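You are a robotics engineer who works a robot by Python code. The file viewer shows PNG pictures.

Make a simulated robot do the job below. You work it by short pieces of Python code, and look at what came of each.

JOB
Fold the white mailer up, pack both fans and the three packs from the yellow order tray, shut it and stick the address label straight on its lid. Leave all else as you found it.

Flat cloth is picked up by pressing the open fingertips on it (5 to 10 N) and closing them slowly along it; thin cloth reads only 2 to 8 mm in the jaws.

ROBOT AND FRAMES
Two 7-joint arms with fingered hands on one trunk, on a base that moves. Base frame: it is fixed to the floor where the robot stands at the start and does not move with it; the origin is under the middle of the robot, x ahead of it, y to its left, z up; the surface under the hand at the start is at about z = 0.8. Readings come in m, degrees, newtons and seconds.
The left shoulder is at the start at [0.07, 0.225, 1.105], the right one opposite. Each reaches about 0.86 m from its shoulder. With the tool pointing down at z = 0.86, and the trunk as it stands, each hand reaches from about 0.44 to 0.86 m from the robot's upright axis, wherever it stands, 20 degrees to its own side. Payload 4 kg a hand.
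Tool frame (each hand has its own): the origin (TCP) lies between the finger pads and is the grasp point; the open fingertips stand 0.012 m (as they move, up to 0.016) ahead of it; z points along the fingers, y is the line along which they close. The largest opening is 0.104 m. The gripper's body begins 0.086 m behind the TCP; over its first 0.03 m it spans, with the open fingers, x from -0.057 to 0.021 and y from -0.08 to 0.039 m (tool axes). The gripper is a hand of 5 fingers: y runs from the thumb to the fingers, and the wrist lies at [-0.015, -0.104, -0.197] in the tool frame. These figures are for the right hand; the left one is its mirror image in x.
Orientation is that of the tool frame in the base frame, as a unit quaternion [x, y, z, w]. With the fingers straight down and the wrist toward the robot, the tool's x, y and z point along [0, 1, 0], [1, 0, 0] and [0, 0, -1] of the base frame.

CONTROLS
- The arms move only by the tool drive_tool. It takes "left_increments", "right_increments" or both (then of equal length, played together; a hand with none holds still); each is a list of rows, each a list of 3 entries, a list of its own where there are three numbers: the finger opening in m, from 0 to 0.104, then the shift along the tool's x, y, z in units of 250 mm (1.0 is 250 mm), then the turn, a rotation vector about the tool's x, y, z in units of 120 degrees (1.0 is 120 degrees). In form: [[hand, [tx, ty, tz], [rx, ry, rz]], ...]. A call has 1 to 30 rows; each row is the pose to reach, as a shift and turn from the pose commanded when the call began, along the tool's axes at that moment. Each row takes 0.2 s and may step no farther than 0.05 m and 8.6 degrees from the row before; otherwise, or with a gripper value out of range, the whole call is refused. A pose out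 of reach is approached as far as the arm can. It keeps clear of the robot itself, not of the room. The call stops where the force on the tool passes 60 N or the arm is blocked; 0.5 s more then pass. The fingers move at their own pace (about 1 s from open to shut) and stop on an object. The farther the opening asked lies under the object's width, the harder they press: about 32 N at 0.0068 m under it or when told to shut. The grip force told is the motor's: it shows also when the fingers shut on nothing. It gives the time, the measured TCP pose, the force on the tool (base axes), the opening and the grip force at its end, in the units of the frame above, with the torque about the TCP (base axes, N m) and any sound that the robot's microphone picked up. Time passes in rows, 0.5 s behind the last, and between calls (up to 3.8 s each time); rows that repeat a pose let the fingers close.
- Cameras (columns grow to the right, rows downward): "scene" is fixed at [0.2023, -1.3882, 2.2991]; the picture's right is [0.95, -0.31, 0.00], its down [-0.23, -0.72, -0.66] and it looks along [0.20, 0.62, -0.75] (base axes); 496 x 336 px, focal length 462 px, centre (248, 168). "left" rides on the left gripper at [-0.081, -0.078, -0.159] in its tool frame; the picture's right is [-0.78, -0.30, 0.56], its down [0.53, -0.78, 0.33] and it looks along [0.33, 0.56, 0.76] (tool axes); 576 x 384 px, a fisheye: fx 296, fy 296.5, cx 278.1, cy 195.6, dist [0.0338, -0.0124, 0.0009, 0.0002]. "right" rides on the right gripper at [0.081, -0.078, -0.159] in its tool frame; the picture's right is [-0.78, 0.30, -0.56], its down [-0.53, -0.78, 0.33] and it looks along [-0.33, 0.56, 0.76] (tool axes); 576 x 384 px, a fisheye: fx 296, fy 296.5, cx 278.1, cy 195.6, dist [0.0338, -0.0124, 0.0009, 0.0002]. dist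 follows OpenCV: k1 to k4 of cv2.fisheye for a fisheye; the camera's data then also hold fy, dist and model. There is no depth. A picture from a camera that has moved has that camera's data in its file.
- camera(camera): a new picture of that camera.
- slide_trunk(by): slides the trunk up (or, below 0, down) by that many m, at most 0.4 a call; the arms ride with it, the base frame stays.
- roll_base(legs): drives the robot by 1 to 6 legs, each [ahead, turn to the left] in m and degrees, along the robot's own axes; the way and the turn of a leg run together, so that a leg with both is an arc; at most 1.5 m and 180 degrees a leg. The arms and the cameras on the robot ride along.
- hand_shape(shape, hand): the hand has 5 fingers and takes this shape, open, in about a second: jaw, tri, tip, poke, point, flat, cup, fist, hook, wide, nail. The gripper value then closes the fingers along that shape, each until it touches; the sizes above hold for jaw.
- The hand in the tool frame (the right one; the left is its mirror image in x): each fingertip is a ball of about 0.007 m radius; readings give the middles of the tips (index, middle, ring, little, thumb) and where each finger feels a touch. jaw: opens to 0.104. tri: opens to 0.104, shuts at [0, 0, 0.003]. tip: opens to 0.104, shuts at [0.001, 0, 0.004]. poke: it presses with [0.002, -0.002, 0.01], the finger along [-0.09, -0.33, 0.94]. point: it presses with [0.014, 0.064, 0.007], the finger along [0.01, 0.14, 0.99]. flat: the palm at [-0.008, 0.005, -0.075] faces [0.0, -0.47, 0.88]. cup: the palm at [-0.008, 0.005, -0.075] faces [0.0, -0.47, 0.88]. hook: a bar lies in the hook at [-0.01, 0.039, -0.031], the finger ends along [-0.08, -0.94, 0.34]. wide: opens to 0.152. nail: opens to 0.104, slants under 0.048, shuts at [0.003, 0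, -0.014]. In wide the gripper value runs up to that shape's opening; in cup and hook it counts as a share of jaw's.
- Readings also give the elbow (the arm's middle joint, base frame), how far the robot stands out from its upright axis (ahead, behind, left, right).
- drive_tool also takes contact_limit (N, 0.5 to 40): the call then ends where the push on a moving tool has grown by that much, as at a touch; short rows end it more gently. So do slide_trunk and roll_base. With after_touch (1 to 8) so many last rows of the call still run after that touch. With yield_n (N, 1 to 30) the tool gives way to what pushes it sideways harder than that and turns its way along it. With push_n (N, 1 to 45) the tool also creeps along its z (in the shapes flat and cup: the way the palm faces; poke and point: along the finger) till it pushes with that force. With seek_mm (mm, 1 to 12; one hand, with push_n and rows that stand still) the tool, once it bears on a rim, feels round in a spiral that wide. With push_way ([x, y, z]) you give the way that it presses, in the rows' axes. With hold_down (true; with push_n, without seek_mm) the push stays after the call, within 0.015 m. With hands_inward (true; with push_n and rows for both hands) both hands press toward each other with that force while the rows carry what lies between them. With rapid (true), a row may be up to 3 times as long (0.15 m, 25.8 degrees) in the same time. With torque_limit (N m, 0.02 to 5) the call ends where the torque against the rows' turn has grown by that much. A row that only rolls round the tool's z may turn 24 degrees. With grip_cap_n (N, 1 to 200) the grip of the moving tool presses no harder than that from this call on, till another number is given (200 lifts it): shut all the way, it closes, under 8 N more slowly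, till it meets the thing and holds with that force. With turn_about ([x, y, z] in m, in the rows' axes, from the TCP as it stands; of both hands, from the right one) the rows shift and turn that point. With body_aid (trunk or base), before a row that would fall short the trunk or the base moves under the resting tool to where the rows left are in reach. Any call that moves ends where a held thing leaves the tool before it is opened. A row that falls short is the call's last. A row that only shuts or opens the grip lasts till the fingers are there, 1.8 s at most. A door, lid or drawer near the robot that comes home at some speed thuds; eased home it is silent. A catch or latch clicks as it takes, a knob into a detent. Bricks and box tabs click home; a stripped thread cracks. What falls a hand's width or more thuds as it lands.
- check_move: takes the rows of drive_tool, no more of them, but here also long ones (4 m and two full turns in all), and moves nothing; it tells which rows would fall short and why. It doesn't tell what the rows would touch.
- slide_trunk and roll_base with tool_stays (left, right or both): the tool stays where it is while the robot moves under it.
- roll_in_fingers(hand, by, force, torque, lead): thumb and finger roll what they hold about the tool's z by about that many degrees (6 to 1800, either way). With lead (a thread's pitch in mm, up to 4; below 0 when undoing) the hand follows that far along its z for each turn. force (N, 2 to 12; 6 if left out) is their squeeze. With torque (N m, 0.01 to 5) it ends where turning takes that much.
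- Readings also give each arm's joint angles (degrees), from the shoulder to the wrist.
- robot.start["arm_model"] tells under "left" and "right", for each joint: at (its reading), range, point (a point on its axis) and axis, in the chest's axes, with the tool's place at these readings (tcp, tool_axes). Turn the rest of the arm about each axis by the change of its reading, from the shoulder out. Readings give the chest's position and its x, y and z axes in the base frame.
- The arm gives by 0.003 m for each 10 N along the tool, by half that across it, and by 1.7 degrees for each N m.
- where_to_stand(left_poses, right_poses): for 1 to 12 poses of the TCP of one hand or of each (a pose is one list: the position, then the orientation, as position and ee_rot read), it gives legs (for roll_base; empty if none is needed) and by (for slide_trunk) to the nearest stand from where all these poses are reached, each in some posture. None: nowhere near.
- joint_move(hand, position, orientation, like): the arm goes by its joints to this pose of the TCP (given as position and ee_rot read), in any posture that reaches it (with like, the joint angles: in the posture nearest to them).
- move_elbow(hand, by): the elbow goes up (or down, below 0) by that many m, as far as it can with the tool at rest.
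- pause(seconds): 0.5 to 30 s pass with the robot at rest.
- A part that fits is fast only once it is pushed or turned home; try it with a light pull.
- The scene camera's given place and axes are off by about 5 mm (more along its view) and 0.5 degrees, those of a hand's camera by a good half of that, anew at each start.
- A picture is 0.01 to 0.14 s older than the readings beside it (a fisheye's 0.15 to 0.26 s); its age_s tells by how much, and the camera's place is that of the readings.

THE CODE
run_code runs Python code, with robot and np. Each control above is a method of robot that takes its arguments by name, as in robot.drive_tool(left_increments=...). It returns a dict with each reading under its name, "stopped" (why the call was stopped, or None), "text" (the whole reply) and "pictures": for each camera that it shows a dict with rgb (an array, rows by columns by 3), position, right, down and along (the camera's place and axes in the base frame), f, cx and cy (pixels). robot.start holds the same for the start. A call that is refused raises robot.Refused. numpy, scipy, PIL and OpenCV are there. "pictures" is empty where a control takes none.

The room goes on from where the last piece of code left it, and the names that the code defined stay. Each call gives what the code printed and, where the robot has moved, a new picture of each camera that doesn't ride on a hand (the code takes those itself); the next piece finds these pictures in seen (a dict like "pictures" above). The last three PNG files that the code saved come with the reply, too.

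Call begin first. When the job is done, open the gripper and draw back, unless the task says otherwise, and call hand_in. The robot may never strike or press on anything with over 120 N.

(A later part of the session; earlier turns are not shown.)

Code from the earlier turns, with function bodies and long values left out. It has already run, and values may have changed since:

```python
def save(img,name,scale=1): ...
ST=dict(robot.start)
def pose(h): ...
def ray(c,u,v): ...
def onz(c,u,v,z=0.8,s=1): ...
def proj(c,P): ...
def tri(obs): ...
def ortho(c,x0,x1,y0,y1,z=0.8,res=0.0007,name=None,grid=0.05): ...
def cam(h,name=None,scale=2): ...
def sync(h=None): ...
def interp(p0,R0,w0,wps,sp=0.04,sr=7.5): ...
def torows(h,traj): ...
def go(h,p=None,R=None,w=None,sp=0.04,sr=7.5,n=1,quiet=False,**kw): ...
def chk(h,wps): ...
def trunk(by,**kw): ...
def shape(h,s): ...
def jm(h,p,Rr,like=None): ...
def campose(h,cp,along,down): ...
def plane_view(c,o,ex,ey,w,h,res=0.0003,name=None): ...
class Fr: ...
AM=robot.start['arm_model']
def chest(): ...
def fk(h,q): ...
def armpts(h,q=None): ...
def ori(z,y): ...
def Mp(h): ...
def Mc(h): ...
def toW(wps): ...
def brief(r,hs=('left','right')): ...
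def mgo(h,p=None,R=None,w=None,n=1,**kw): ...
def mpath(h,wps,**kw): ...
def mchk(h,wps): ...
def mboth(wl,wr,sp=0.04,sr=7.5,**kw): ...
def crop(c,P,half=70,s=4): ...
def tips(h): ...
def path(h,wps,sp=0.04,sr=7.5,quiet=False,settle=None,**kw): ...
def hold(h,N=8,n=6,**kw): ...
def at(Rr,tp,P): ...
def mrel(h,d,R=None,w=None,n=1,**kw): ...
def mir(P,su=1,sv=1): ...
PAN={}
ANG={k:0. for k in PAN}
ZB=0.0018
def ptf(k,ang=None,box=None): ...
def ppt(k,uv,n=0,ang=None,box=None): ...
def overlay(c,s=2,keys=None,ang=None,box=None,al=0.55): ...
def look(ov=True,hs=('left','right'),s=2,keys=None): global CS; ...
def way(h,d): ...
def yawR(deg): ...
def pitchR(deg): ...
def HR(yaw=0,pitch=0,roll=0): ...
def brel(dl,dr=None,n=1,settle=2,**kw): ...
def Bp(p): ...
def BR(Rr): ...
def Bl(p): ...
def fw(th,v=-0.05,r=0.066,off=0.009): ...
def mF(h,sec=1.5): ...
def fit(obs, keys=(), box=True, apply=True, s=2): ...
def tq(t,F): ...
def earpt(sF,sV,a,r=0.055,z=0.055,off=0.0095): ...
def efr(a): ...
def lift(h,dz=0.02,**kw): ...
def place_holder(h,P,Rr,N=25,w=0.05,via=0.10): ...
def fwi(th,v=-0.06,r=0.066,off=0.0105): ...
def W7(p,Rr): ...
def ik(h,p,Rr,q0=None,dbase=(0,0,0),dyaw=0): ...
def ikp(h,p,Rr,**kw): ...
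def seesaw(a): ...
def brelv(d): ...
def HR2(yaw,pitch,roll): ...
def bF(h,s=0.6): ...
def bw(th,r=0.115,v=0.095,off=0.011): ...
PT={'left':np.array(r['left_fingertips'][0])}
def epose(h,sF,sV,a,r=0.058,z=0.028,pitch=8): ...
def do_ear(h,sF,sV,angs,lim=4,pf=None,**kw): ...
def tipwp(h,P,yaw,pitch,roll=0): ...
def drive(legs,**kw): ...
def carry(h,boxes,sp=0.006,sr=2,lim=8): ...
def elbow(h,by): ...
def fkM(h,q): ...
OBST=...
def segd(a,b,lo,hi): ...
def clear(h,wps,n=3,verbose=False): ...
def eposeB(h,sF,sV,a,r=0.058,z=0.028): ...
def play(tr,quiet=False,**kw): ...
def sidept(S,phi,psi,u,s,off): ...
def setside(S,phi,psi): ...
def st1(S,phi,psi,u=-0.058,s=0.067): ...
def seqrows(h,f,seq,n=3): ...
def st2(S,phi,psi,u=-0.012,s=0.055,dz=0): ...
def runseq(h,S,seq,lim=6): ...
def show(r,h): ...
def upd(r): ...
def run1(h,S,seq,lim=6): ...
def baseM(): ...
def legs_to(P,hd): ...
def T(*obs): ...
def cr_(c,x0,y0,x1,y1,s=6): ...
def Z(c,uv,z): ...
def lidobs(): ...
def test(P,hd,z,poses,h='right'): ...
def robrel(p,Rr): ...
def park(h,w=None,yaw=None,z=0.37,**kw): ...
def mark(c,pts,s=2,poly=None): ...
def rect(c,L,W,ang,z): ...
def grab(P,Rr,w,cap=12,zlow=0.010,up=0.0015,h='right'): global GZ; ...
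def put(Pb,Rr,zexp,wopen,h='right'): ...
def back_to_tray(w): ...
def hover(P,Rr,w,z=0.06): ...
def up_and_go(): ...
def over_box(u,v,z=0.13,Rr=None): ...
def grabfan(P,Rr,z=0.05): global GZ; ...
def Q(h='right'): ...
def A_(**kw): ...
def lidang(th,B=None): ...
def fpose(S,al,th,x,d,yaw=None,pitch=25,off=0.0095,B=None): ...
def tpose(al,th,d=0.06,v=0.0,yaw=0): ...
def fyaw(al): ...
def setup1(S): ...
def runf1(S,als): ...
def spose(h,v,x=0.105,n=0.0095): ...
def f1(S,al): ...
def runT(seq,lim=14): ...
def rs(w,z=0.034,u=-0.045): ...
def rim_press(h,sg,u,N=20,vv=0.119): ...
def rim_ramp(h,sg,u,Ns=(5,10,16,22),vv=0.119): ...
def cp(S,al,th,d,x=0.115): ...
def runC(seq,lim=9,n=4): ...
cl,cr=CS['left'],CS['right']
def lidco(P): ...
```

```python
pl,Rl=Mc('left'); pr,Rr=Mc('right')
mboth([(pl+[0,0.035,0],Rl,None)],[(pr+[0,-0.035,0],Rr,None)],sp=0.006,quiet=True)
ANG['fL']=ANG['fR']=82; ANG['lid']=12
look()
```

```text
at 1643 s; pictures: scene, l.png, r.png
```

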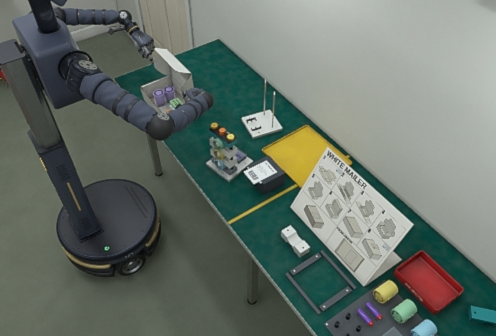

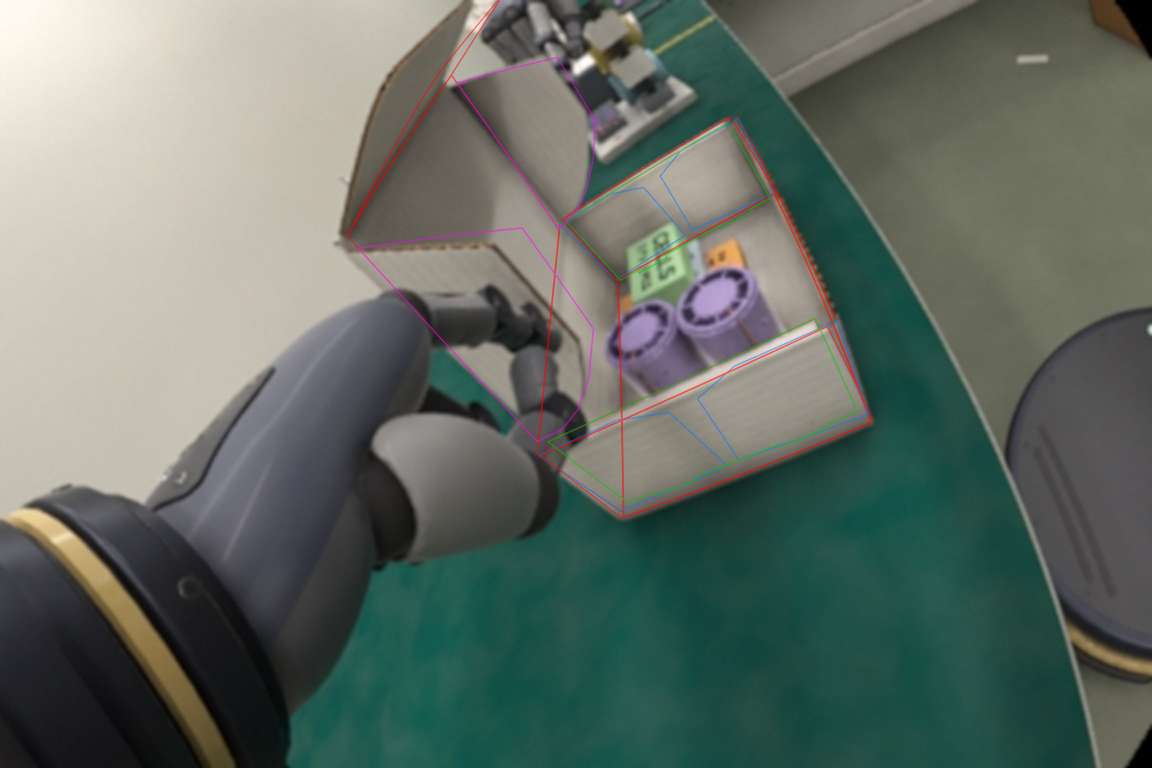

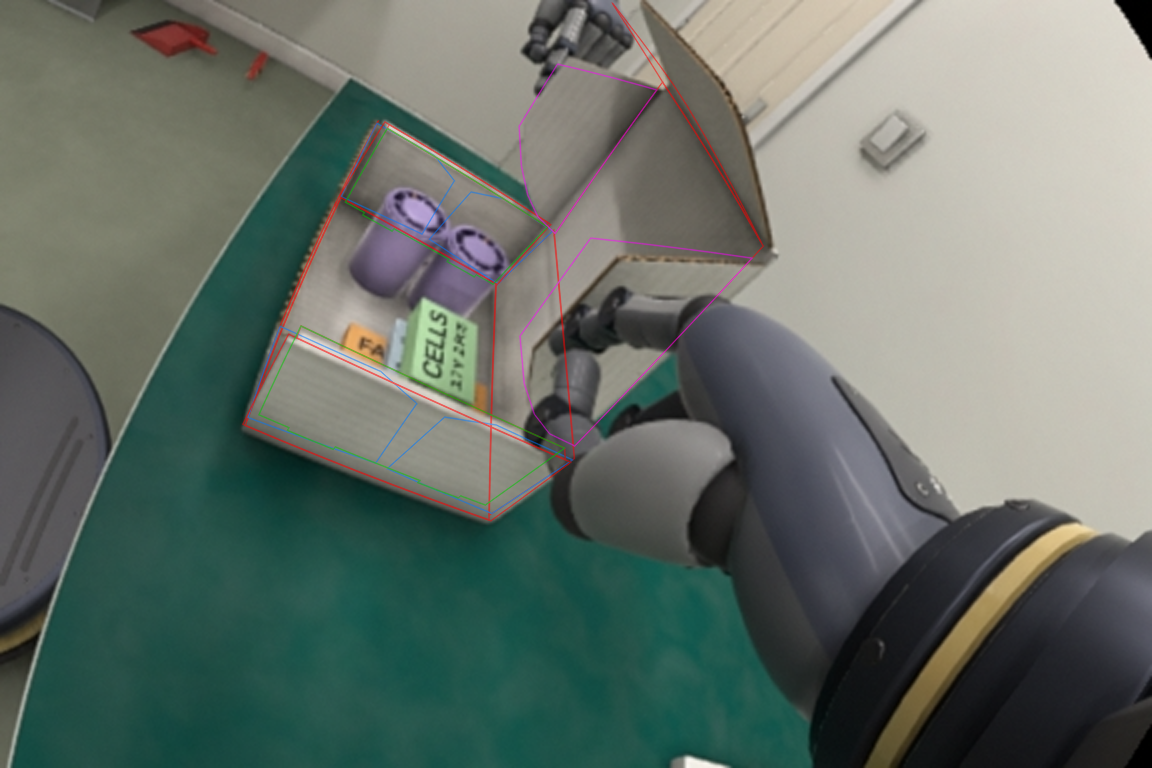

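```python
print(PAN); print(ZB, OBST)
look()
save(seen['scene']['rgb'],'s.png',2)
```

```text
{'base': (None, None, None, [(-0.0805, -0.124), (0.0805, -0.124), (0.0805, 0.124), (-0.0805, 0.124)]), 'F': ('base', (-0.0805, 0), (0, 1), [(-0.0805, -0.1205), (-0.1605, -0.1205), (-0.1605, -0.01), (-0.1505, 0), (-0.1605, 0.01), (-0.1605, 0.1205), (-0.0805, 0.1205)]), 'B': ('base', (0.0805, 0), (0, -1), [(0.0805, -0.1205), (0.1595, -0.1205), (0.1595, 0.1205), (0.0805, 0.1205)]), 'lid': ('B', (0.1595, 0), (0, -1), [(0.1595, -0.1125), (0.3165, -0.1125), (0.3165, 0.1125), (0.1595, 0.1125)]), 'tuck': ('lid', (0.3165, 0), (0, -1), [(0.3165, -0.109), (0.3745, -0.109), (0.3875, -0.103), (0.3925, -0.09), (0.3925, 0.09), (0.3875, 0.103), (0.3745, 0.109), (0.3165, 0.109)]), 'eFL': ('F', (0, 0.1205), (1, 0), array([[-0.0835,  0.1205],
       [-0.0835,  0.1975],
       [-0.143 ,  0.1975],
       [-0.155 ,  0.173 ],
       [-0.158 ,  0.1205]])), 'eBL': ('B', (0, 0.1205), (1, 0), array([[0.0835, 0.1205],
       [0.0835, 0.1975],
       [0.143 , 0.1975],
       [0.155 , 0.173 ],
       [0.158 , 0.1205]])), 'oL': ('base', (0, 0.124), (1, 0), array([[-0.082,  0.124],
       [-0.082,  0.204],
       [ 0.082,  0.204],
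       [ 0.082,  0.124]])), 'rL': ('oL', (0, 0.204), (1, 0), array([[-0.078,  0.204],
       [-0.078,  0.212],
       [ 0.078,  0.212],
       [ 0.078,  0.204]])), 'iL': ('rL', (0, 0.212), (1, 0), array([[-0.078 ,  0.212 ],
       [-0.0755,  0.289 ],
       [-0.057 ,  0.289 ],
       [-0.057 ,  0.292 ],
       [-0.028 ,  0.292 ],
       [-0.028 ,  0.289 ],
       [ 0.028 ,  0.289 ],
       [ 0.028 ,  0.292 ],
       [ 0.057 ,  0.292 ],
       [ 0.057 ,  0.289 ],
       [ 0.0755,  0.289 ],
       [ 0.078 ,  0.212 ]])), 'fL': ('lid', (0, 0.1125), (1, 0), array([[0.161 , 0.1125],
       [0.167 , 0.133 ],
       [0.18  , 0.15  ],
       [0.2   , 0.167 ],
       [0.228 , 0.1845],
       [0.286 , 0.1845],
       [0.309 , 0.1125]])), 'eFR': ('F', (0, -0.1205), (-1, 0), array([[-0.0835, -0.1205],
       [-0.0835, -0.1975],
       [-0.143 , -0.1975],
       [-0.155 , -0.173 ],
       [-0.158 , -0.1205]])), 'eBR': ('B', (0, -0.1205), (-1, 0), array([[ 0.0835, -0.1205],
       [ 0.0835, -0.1975],
       [ 0.143 , -0.1975],
       [ 0.155 , -0.173 ],
       [ 0.158 , -0.1205]])), 'oR': ('base', (0, -0.124), (-1, 0), array([[-0.082, -0.124],
       [-0.082, -0.204],
       [ 0.082, -0.204],
       [ 0.082, -0.124]])), 'rR': ('oR', (0, -0.204), (-1, 0), array([[-0.078, -0.204],
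       [-0.078, -0.212],
       [ 0.078, -0.212],
       [ 0.078, -0.204]])), 'iR': ('rR', (0, -0.212), (-1, 0), array([[-0.078 , -0.212 ],
       [-0.0755, -0.289 ],
       [-0.057 , -0.289 ],
       [-0.057 , -0.292 ],
       [-0.028 , -0.292 ],
       [-0.028 , -0.289 ],
       [ 0.028 , -0.289 ],
       [ 0.028 , -0.292 ],
       [ 0.057 , -0.292 ],
       [ 0.057 , -0.289 ],
       [ 0.0755, -0.289 ],
       [ 0.078 , -0.212 ]])), 'fR': ('lid', (0, -0.1125), (-1, 0), array([[ 0.161 , -0.1125],
       [ 0.167 , -0.133 ],
       [ 0.18  , -0.15  ],
       [ 0.2   , -0.167 ],
       [ 0.228 , -0.1845],
       [ 0.286 , -0.1845],
       [ 0.309 , -0.1125]]))}
0.0018 {'tower': ([-0.095, -0.48, 0], [-0.015, -0.35, 0.225]), 'rod1': ([0.275, -0.25, 0], [0.285, -0.24, 0.225]), 'rod2': ([0.255, -0.34, 0], [0.265, -0.33, 0.225]), 'board': ([0.04, -1.15, 0], [0.26, -0.72, 0.27]), 'printer': ([-0.04, -0.65, 0], [0.12, -0.5, 0.1])}
at 1643 s; pictures: l.png, r.png, s.png
```

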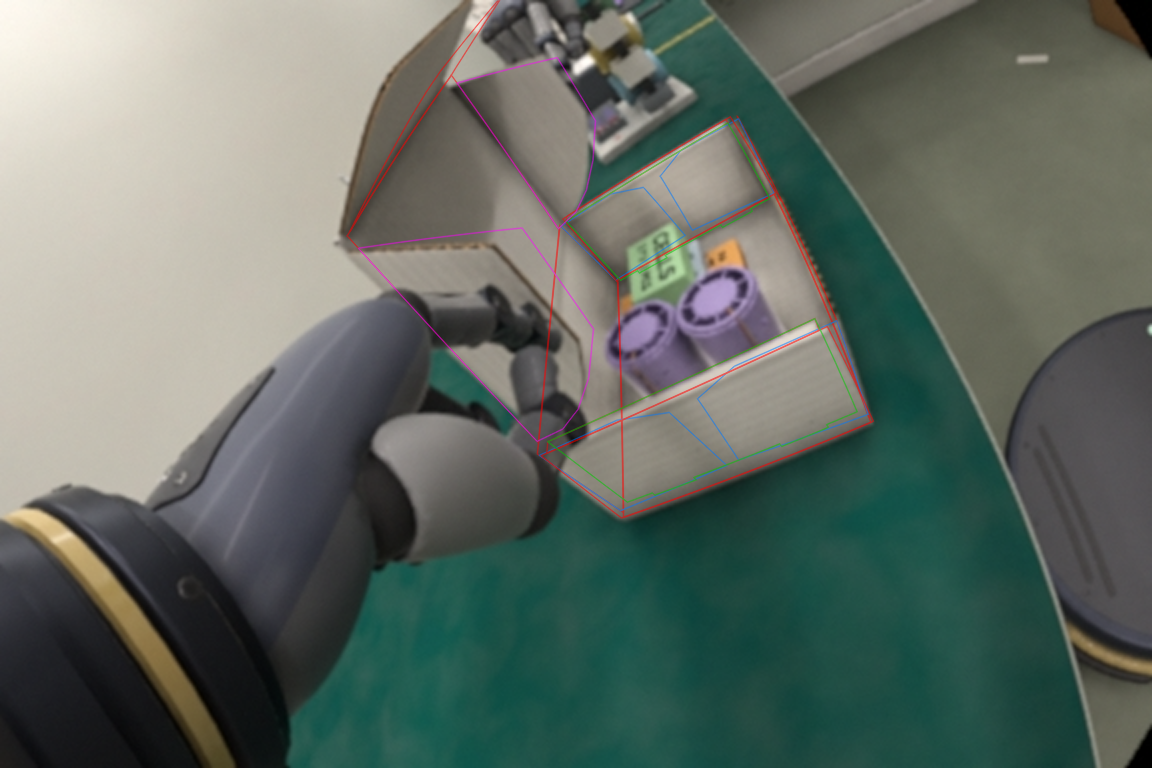

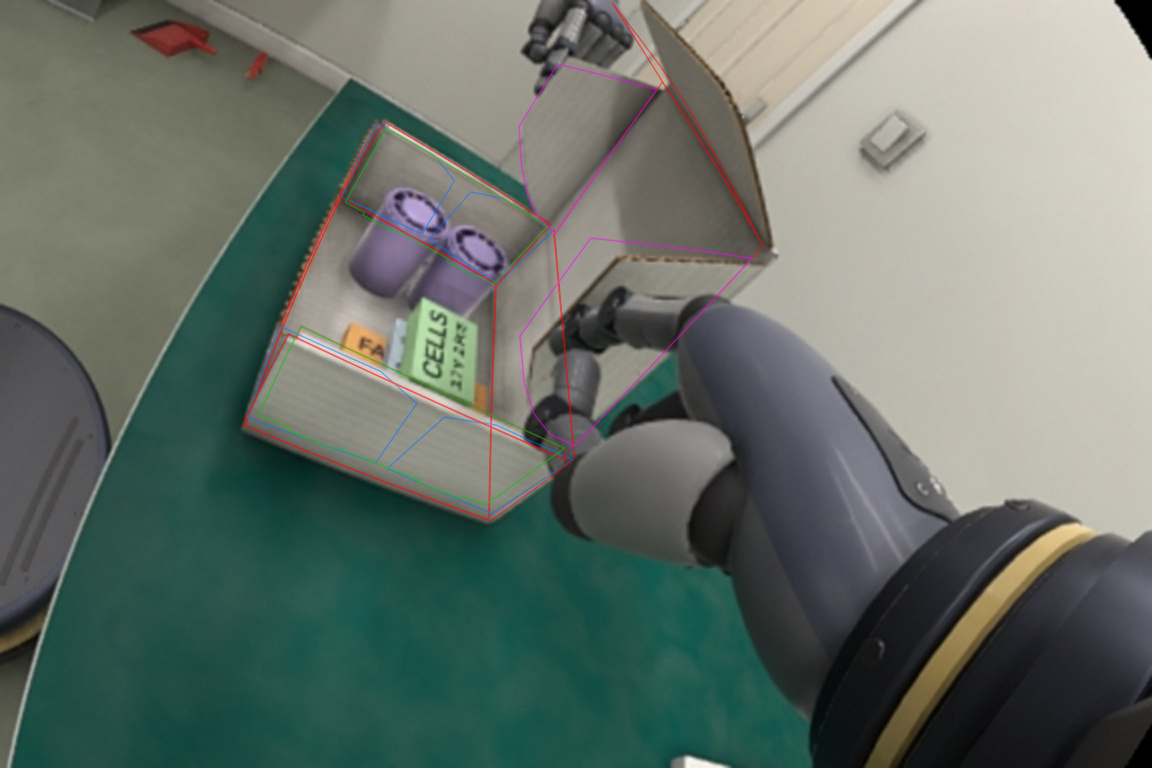

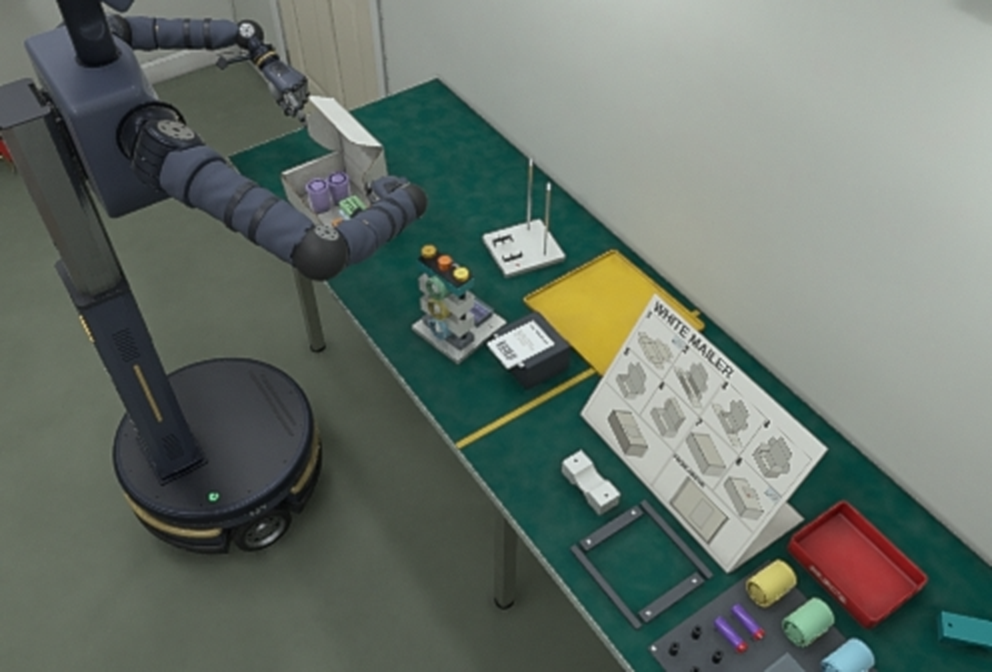

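```python
L,Rc=CS['left'],CS['right']
obs=[(L,'fL',(0.286,0.1845),(492,245)),(L,'fL',(0.228,0.1845),(580,343)),(L,'lid',(0.3165,0.1125),(338,241)),(L,'fR',(0.286,-0.1845),(553,62)),
(Rc,'fR',(0.286,-0.1845),(622,257)),(Rc,'fR',(0.228,-0.1845),(533,353)),(Rc,'lid',(0.3165,-0.1125),(776,252)),(Rc,'fL',(0.286,0.1845),(570,58)),
(L,'lid',(0.3165,-0.1125),(446,80)),(Rc,'lid',(0.3165,0.1125),(667,84)),(L,'tuck',(0.3925,0.09),(385,78)),(Rc,'tuck',(0.3925,-0.09),(722,85))]
fit(obs,keys=('fL','fR','lid','tuck'),box=False)
for h in CS: save(overlay(CS[h]),h[0]+'.png')
for h in ('left','right'): print(h,Q(h),Bl(tips(h)).round(3))
```

```text
box [-0.049   0.0712  0.2311] {'fL': np.float64(73.8), 'fR': np.float64(73.0), 'lid': np.float64(8.9), 'tuck': np.float64(56.9)} res [  1.  -0.  -4.   0.  -4.   3.  -9.  -7.  -3.  -0.   3.  -1.  -1.   2.  -1.   4.  -4.   1.   4.   4.   5. -10.  -0.  -5.]
left [ 29  59 -42  98 112 -55 -68] [[ 0.007  0.152  0.168]
 [ 0.013  0.239  0.201]
 [ 0.027  0.246  0.206]
 [ 0.038  0.251  0.21 ]
 [-0.005  0.189  0.184]]
right [ 60  66 -84  97 134 -42 -81] [[ 0.006 -0.154  0.171]
 [ 0.012 -0.24   0.205]
 [ 0.025 -0.247  0.209]
 [ 0.037 -0.252  0.212]
 [-0.005 -0.19   0.188]]
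at 1643 s; pictures: l.png, r.png
```

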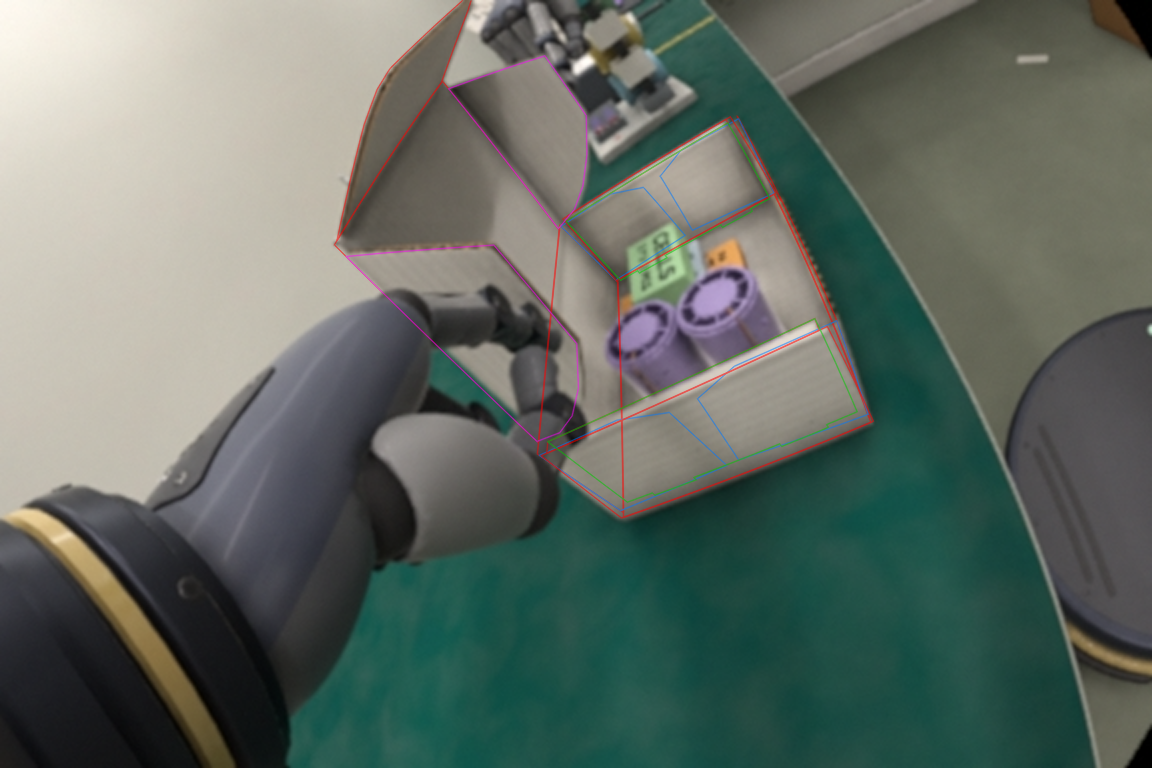

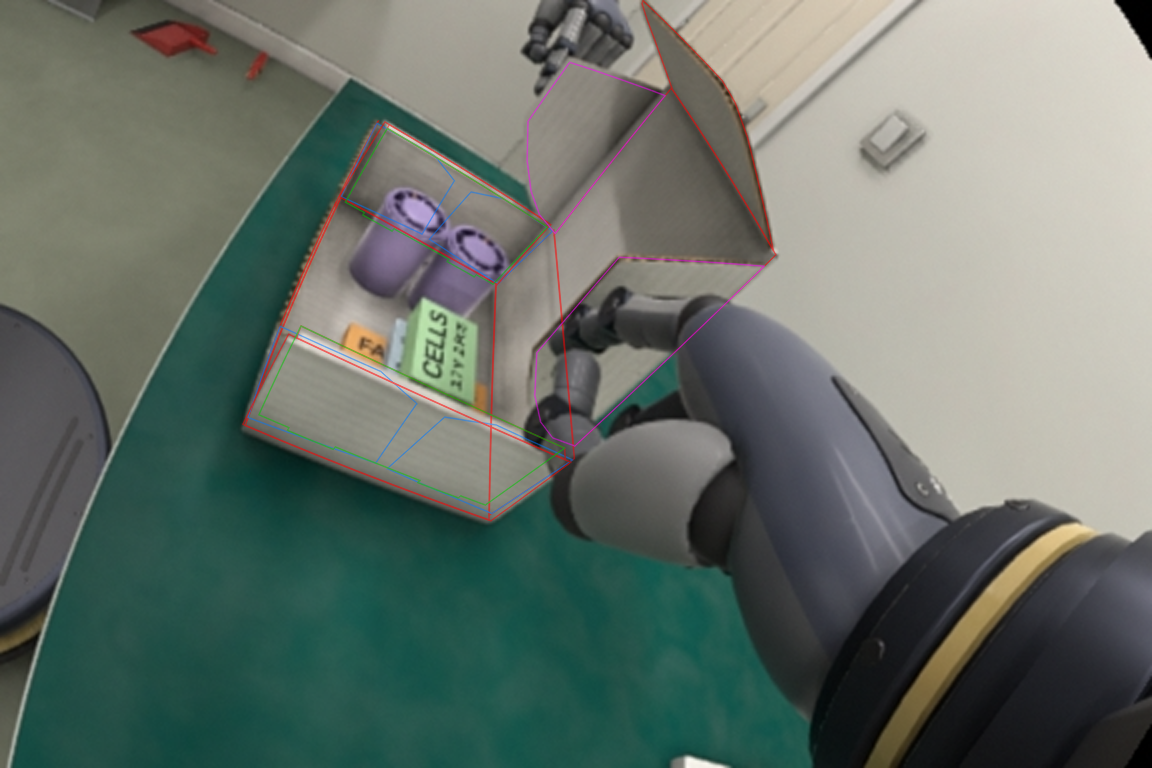

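```python
def cp(S,al,th,d,x=0.10):
    return fpose(S,al,th,x,d,yaw=np.interp(al,[60,90,125],[80,78,70]),pitch=np.interp(al,[60,90,125],[18,19,23]),off=0.009)
sync()
seq=[(62,85,0.058),(75,85,0.058),(90,85,0.058),(105,85,0.057),(114,85,0.056),(122,86,0.055)]
for S,h in (('L','left'),('R','right')):
    w=[cp(S,*s) for s in seq]
    mchk(h,w); clear(h,w)
    for p,Rr in w: print('   tip',Bl(p+Rr.apply(PT[h])).round(4))
    ikp(h,*w[-1])
print(AM['right']['range'])
```

```text
Traceback (most recent call last):
  File "code189", line 7, in <module>
    mchk(h,w); clear(h,w)
    ~~~~^^^^^
  File "code11", line 37, in mchk
    tr=interp(*CMD[h],WID[h],toW(wps),10,170)
  File "code3", line 17, in interp
    p,Rr,w=wp[:3]
    ^^^^^^
ValueError: not enough values to unpack (expected 3, got 2)
at 1643 s; pictures: none, as the robot has not moved
```

```python
for S,h in (('L','left'),('R','right')):
    w=[(*cp(S,*s),None) for s in seq]
    mchk(h,w); clear(h,w)
    for p,Rr,_ in w: print('   tip',Bl(p+Rr.apply(PT[h])).round(4))
    ikp(h,*w[-1][:2])
print(AM['right']['range'])
```

```text
left every row is in reach
left clearance {'tower': (np.float64(0.564), array([-0.03,  0.22,  0.15])), 'rod1': (np.float64(0.537), array([-0.03,  0.22,  0.15])), 'rod2': (np.float64(0.607), array([-0.03,  0.22,  0.15])), 'board': (np.float64(0.936), array([-0.03,  0.22,  0.15])), 'printer': (np.float64(0.726), array([-0.03,  0.22,  0.15]))}
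   tip [0.0305 0.1477 0.1761]
   tip [0.0238 0.1362 0.1755]
   tip [0.0195 0.1215 0.1752]
   tip [0.0201 0.1064 0.1752]
   tip [0.0227 0.0979 0.1754]
   tip [0.0277 0.091  0.1768]
   left [ 29.  54. -45. 103. 103. -43. -56.] err 0mm 0deg elbow [-0.33  0.56  0.32] wrist [-0.07  0.39  0.29]
right every row is in reach
right clearance {'tower': (np.float64(0.057), array([-0.01, -0.14,  0.16])), 'rod1': (np.float64(0.244), array([-0.01, -0.14,  0.16])), 'rod2': (np.float64(0.247), array([-0.01, -0.14,  0.16])), 'board': (np.float64(0.37), array([-0.01, -0.14,  0.16])), 'printer': (np.float64(0.247), array([-0.01, -0.14,  0.16]))}
   tip [ 0.0305 -0.1477  0.1761]
   tip [ 0.0238 -0.1362  0.1755]
   tip [ 0.0195 -0.1215  0.1752]
   tip [ 0.0201 -0.1064  0.1752]
   tip [ 0.0227 -0.0979  0.1754]
   tip [ 0.0277 -0.091   0.1768]
   right [ 60.  61. -87. 102. 131. -27. -73.] err 0mm 0deg elbow [-0.29 -0.43  0.4 ] wrist [-0.07 -0.25  0.29]
[[-66.0, 170.0], [-23.0, 147.0], [-147.0, 147.0], [2.0, 144.0], [-164.0, 164.0], [-115.0, 115.0], [-172.0, 172.0]]
at 1643 s; pictures: scene
```

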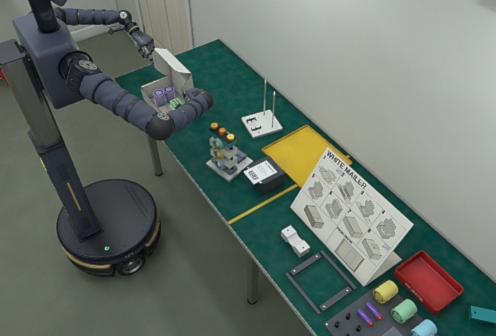

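```python
r=mboth([(*cp('L',*seq[0]),None,3)],[(*cp('R',*seq[0]),None,3)],sp=0.02,sr=4,quiet=True,contact_limit=5)
print(r['stopped'])
ok=runC(seq[:4],lim=8,n=3)
look()
```

```text
None
(75, 85, 0.058) [array([ 0.3,  0.5, -0.1]), array([-0.3, -0.4, -0.1])] [array([0.0233, 0.1348, 0.1753]), array([ 0.0235, -0.1369,  0.1754])]
(90, 85, 0.058) [array([ 0.6,  1.3, -0.2]), array([-0.1, -0.5, -0. ])] [array([0.0204, 0.1202, 0.1751]), array([ 0.0205, -0.1235,  0.1743])]
(105, 85, 0.057) [array([-0.1,  1.8, -0.1]), array([-0.3, -1.6, -0.5])] [array([0.0222, 0.1079, 0.1762]), array([ 0.0198, -0.1063,  0.1765])]
at 1651 s; pictures: scene, l.png, r.png
```

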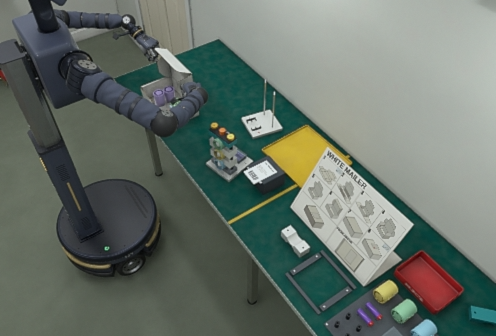

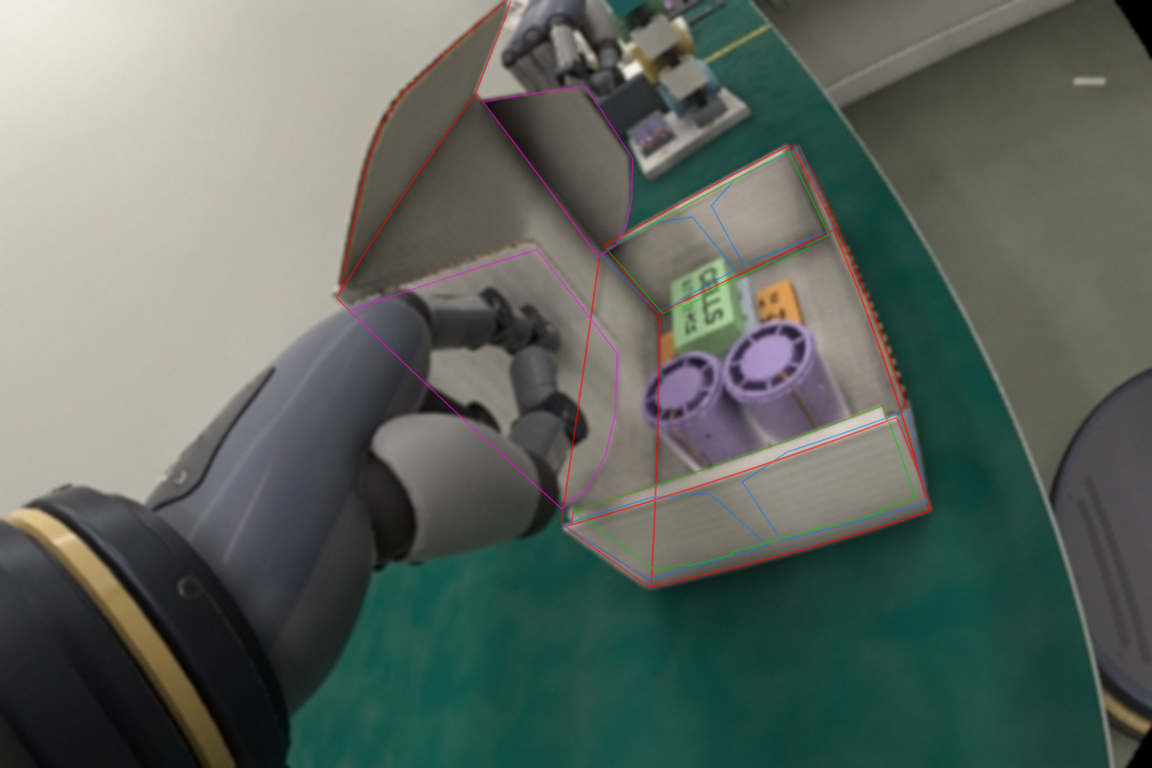

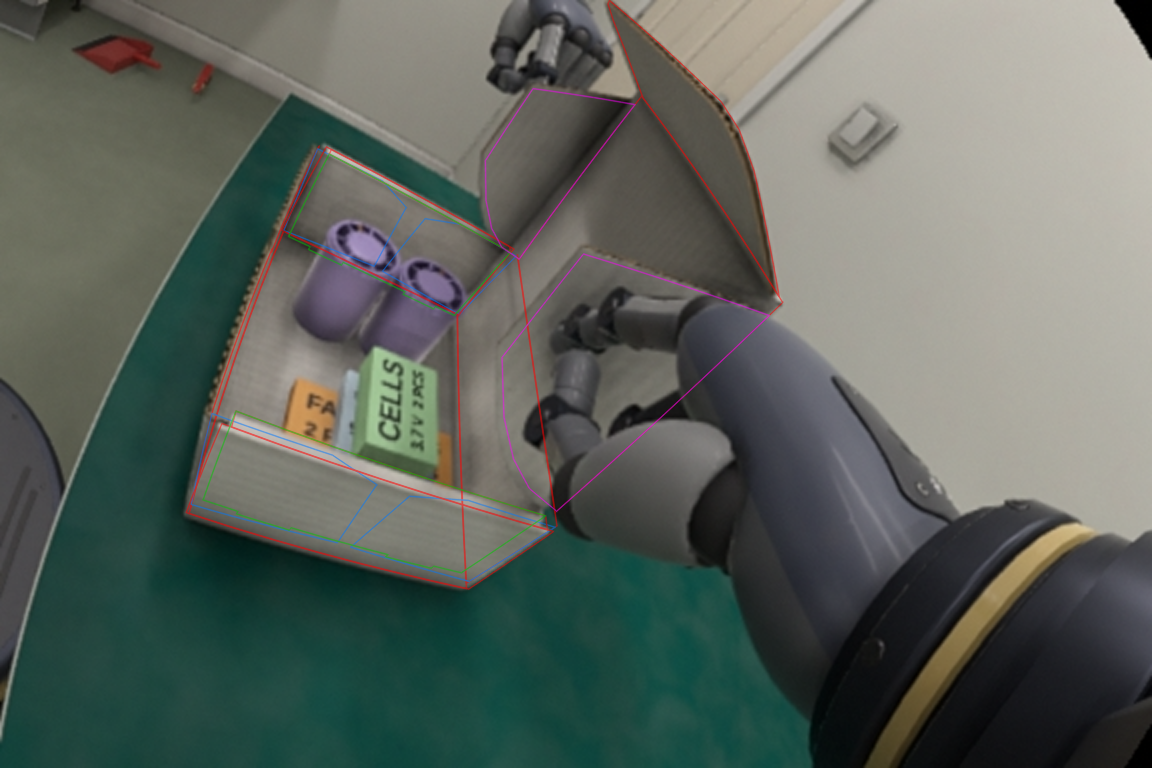

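```python
ok=runC(seq[3:],lim=8,n=3)
look()
```

```text
(114, 85, 0.056) [array([-0.3,  1.5,  0. ]), array([-0.2, -1.8,  0.2])] [array([0.0231, 0.0994, 0.1755]), array([ 0.0224, -0.0996,  0.1746])]
(122, 86, 0.055) [array([-0.3,  1.5, -0.1]), array([-0.2, -1.8,  0.8])] [array([0.0291, 0.0913, 0.1746]), array([ 0.0259, -0.0901,  0.1755])]
at 1656 s; pictures: scene, l.png, r.png
```

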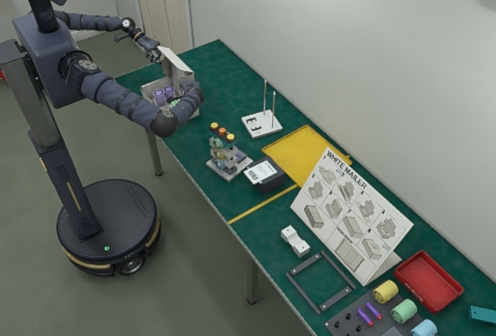

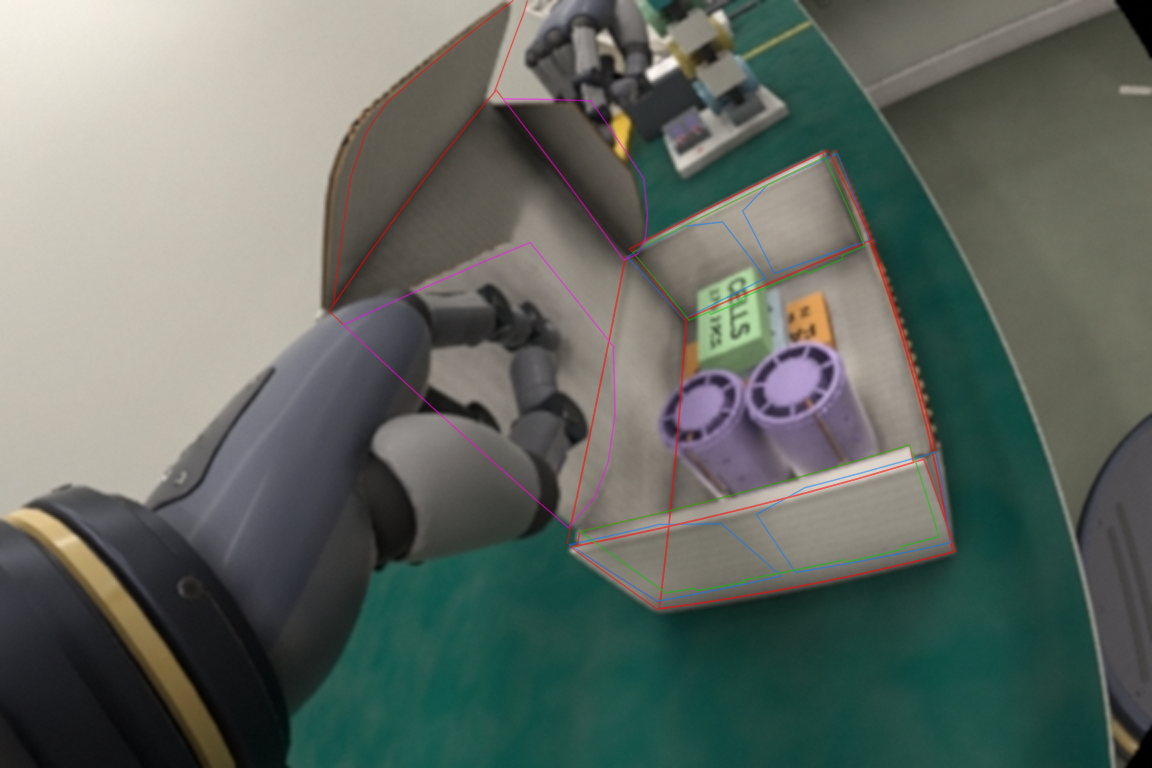

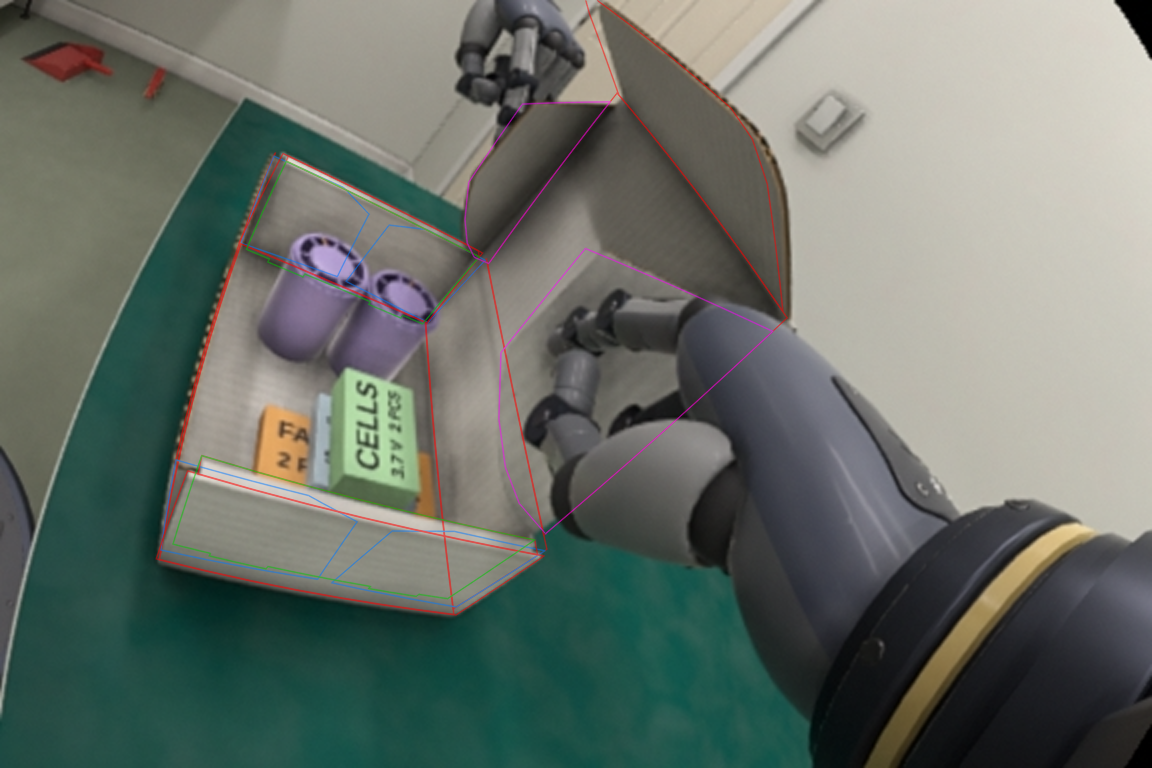

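```python
ok=runC([seq[-1],(105,86,0.057),(90,86,0.058),(72,86,0.058)],lim=8,n=3)
ANG['fL']=ANG['fR']=92; ANG['lid']=8
look()
```

```text
(105, 86, 0.057) [array([-0.3,  0.1,  0.4]), array([-0.1, -0.5,  0.3])] [array([0.0209, 0.1067, 0.176 ]), array([ 0.0215, -0.1082,  0.1754])]
(90, 86, 0.058) [array([0. , 0.2, 0.1]), array([-0.4,  0. ,  0. ])] [array([0.0207, 0.121 , 0.1759]), array([ 0.0205, -0.1215,  0.1754])]
(72, 86, 0.058) [array([-0. , -0.1,  0.1]), array([-0.3, -0.4, -0. ])] [array([0.0269, 0.1395, 0.1762]), array([ 0.0253, -0.138 ,  0.1765])]
at 1663 s; pictures: scene, l.png, r.png
```

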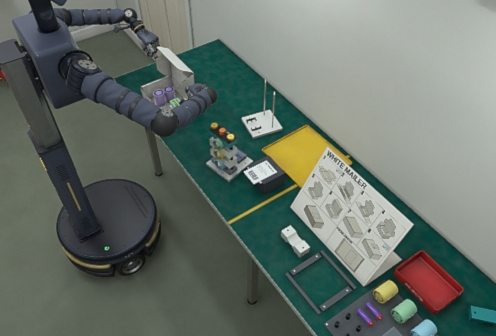

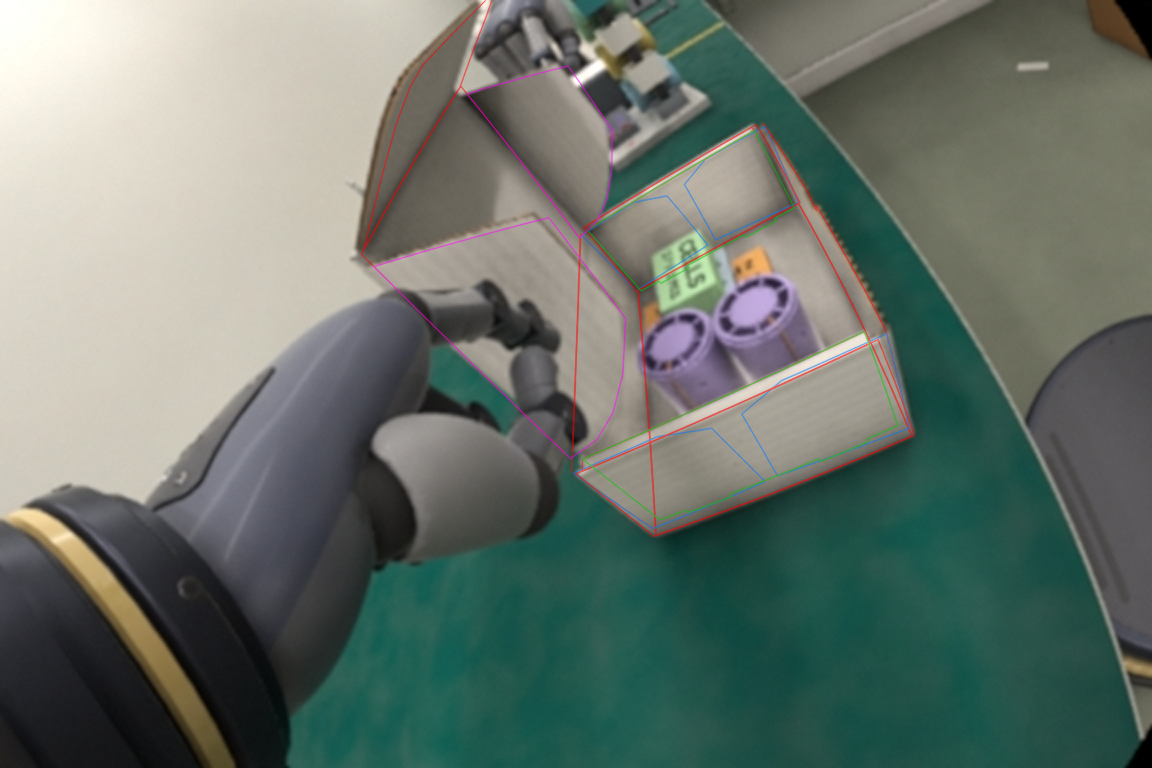

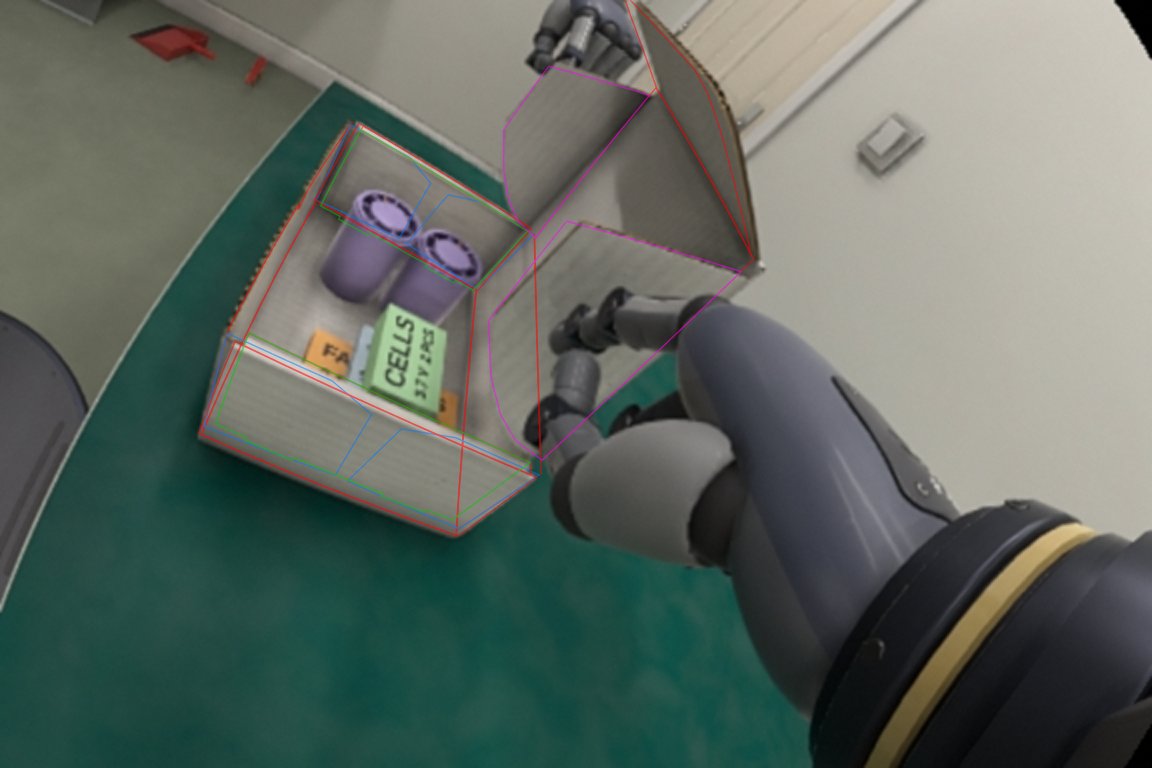

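```python
def ltop(th,x=0.13,v=0.05,n=0.0102,yaw=None,pitch=20):
    yaw=np.interp(th,[35,88],[-75,-92]) if yaw is None else yaw
    Rr=BR(HR(yaw,pitch)); return at(Rr,PT['left'],ppt('lid',(0.1595+x,v),-n,A_(lid=lidang(th)))),Rr
Rl=ltop(88)[1]
w=[(at(Mc('left')[1],PT['left'],Bp([0.03,0.16,0.19])),None,None),(at(Rl,PT['left'],Bp([0.115,0.16,0.212])),Rl,None),(*ltop(88,n=0.03),None),(*ltop(88,n=0.014),None)]
w2=[(*ltop(t),None) for t in (85,70,55,40,25,10,0)]
w[0]=(w[0][0],Mc('left')[1],None)
ok=mchk('left',w+w2)
for t in (88,60,35,0):
    p,Rr=ltop(t); ANG['lid']=lidang(t); print(t,[lidco(q) for q in p+Rr.apply(np.array(ST['left_fingertips']))][::4]); ikp('left',p,Rr)
ANG['lid']=7
if ok:
    r=mpath('left',w,sp=0.025,sr=5,quiet=True,contact_limit=4); print(r['stopped'])
    if r['stopped'] is None:
        for t in (84,80,76,72):
            r=mgo('left',*ltop(t),n=2,quiet=True,contact_limit=5); print(t,r['stopped'],bF('left'),Bl(tips('left')[0]).round(4)); ANG['lid']=lidang(t)
            if r['stopped']: break
look()
```

```text
left every row is in reach
88 [array([ 0.1296,  0.0497, -0.0103]), array([ 0.1445,  0.0892, -0.0082])]
   left [ 53.  33. -50.  70. 109. -73. -73.] err 0mm 0deg elbow [-0.21  0.46  0.33] wrist [0.08 0.34 0.34]
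60 [array([ 0.1296,  0.0497, -0.0101]), array([ 0.1468,  0.0883, -0.0099])]
   left [ 40.  45. -48.  96. 103. -57. -58.] err 0mm 0deg elbow [-0.28  0.52  0.31] wrist [-0.02  0.35  0.33]
35 [array([ 0.1296,  0.0498, -0.0099]), array([ 0.1496,  0.0867, -0.014 ])]
   left [ 28.  52. -48. 109.  93. -44. -48.] err 0mm 0deg elbow [-0.33  0.55  0.31] wrist [-0.09  0.34  0.29]
0 [array([ 0.1298,  0.0498, -0.0098]), array([ 0.1439,  0.0867, -0.0246])]
   left [ 20.  50. -50. 105.  94. -37. -59.] err 0mm 0deg elbow [-0.36  0.54  0.29] wrist [-0.12  0.34  0.22]
None
84 None [ 0.6  0.5 -0.3] [0.0823 0.051  0.2085]
80 None [ 0.9 -0.1 -0.3] [0.0727 0.0517 0.2102]
76 None [1.5 0.1 0. ] [0.0651 0.0498 0.2081]
72 None [ 1.3 -0.4  0.2] [0.0558 0.0521 0.2077]
at 1679 s; pictures: scene, l.png, r.png
```

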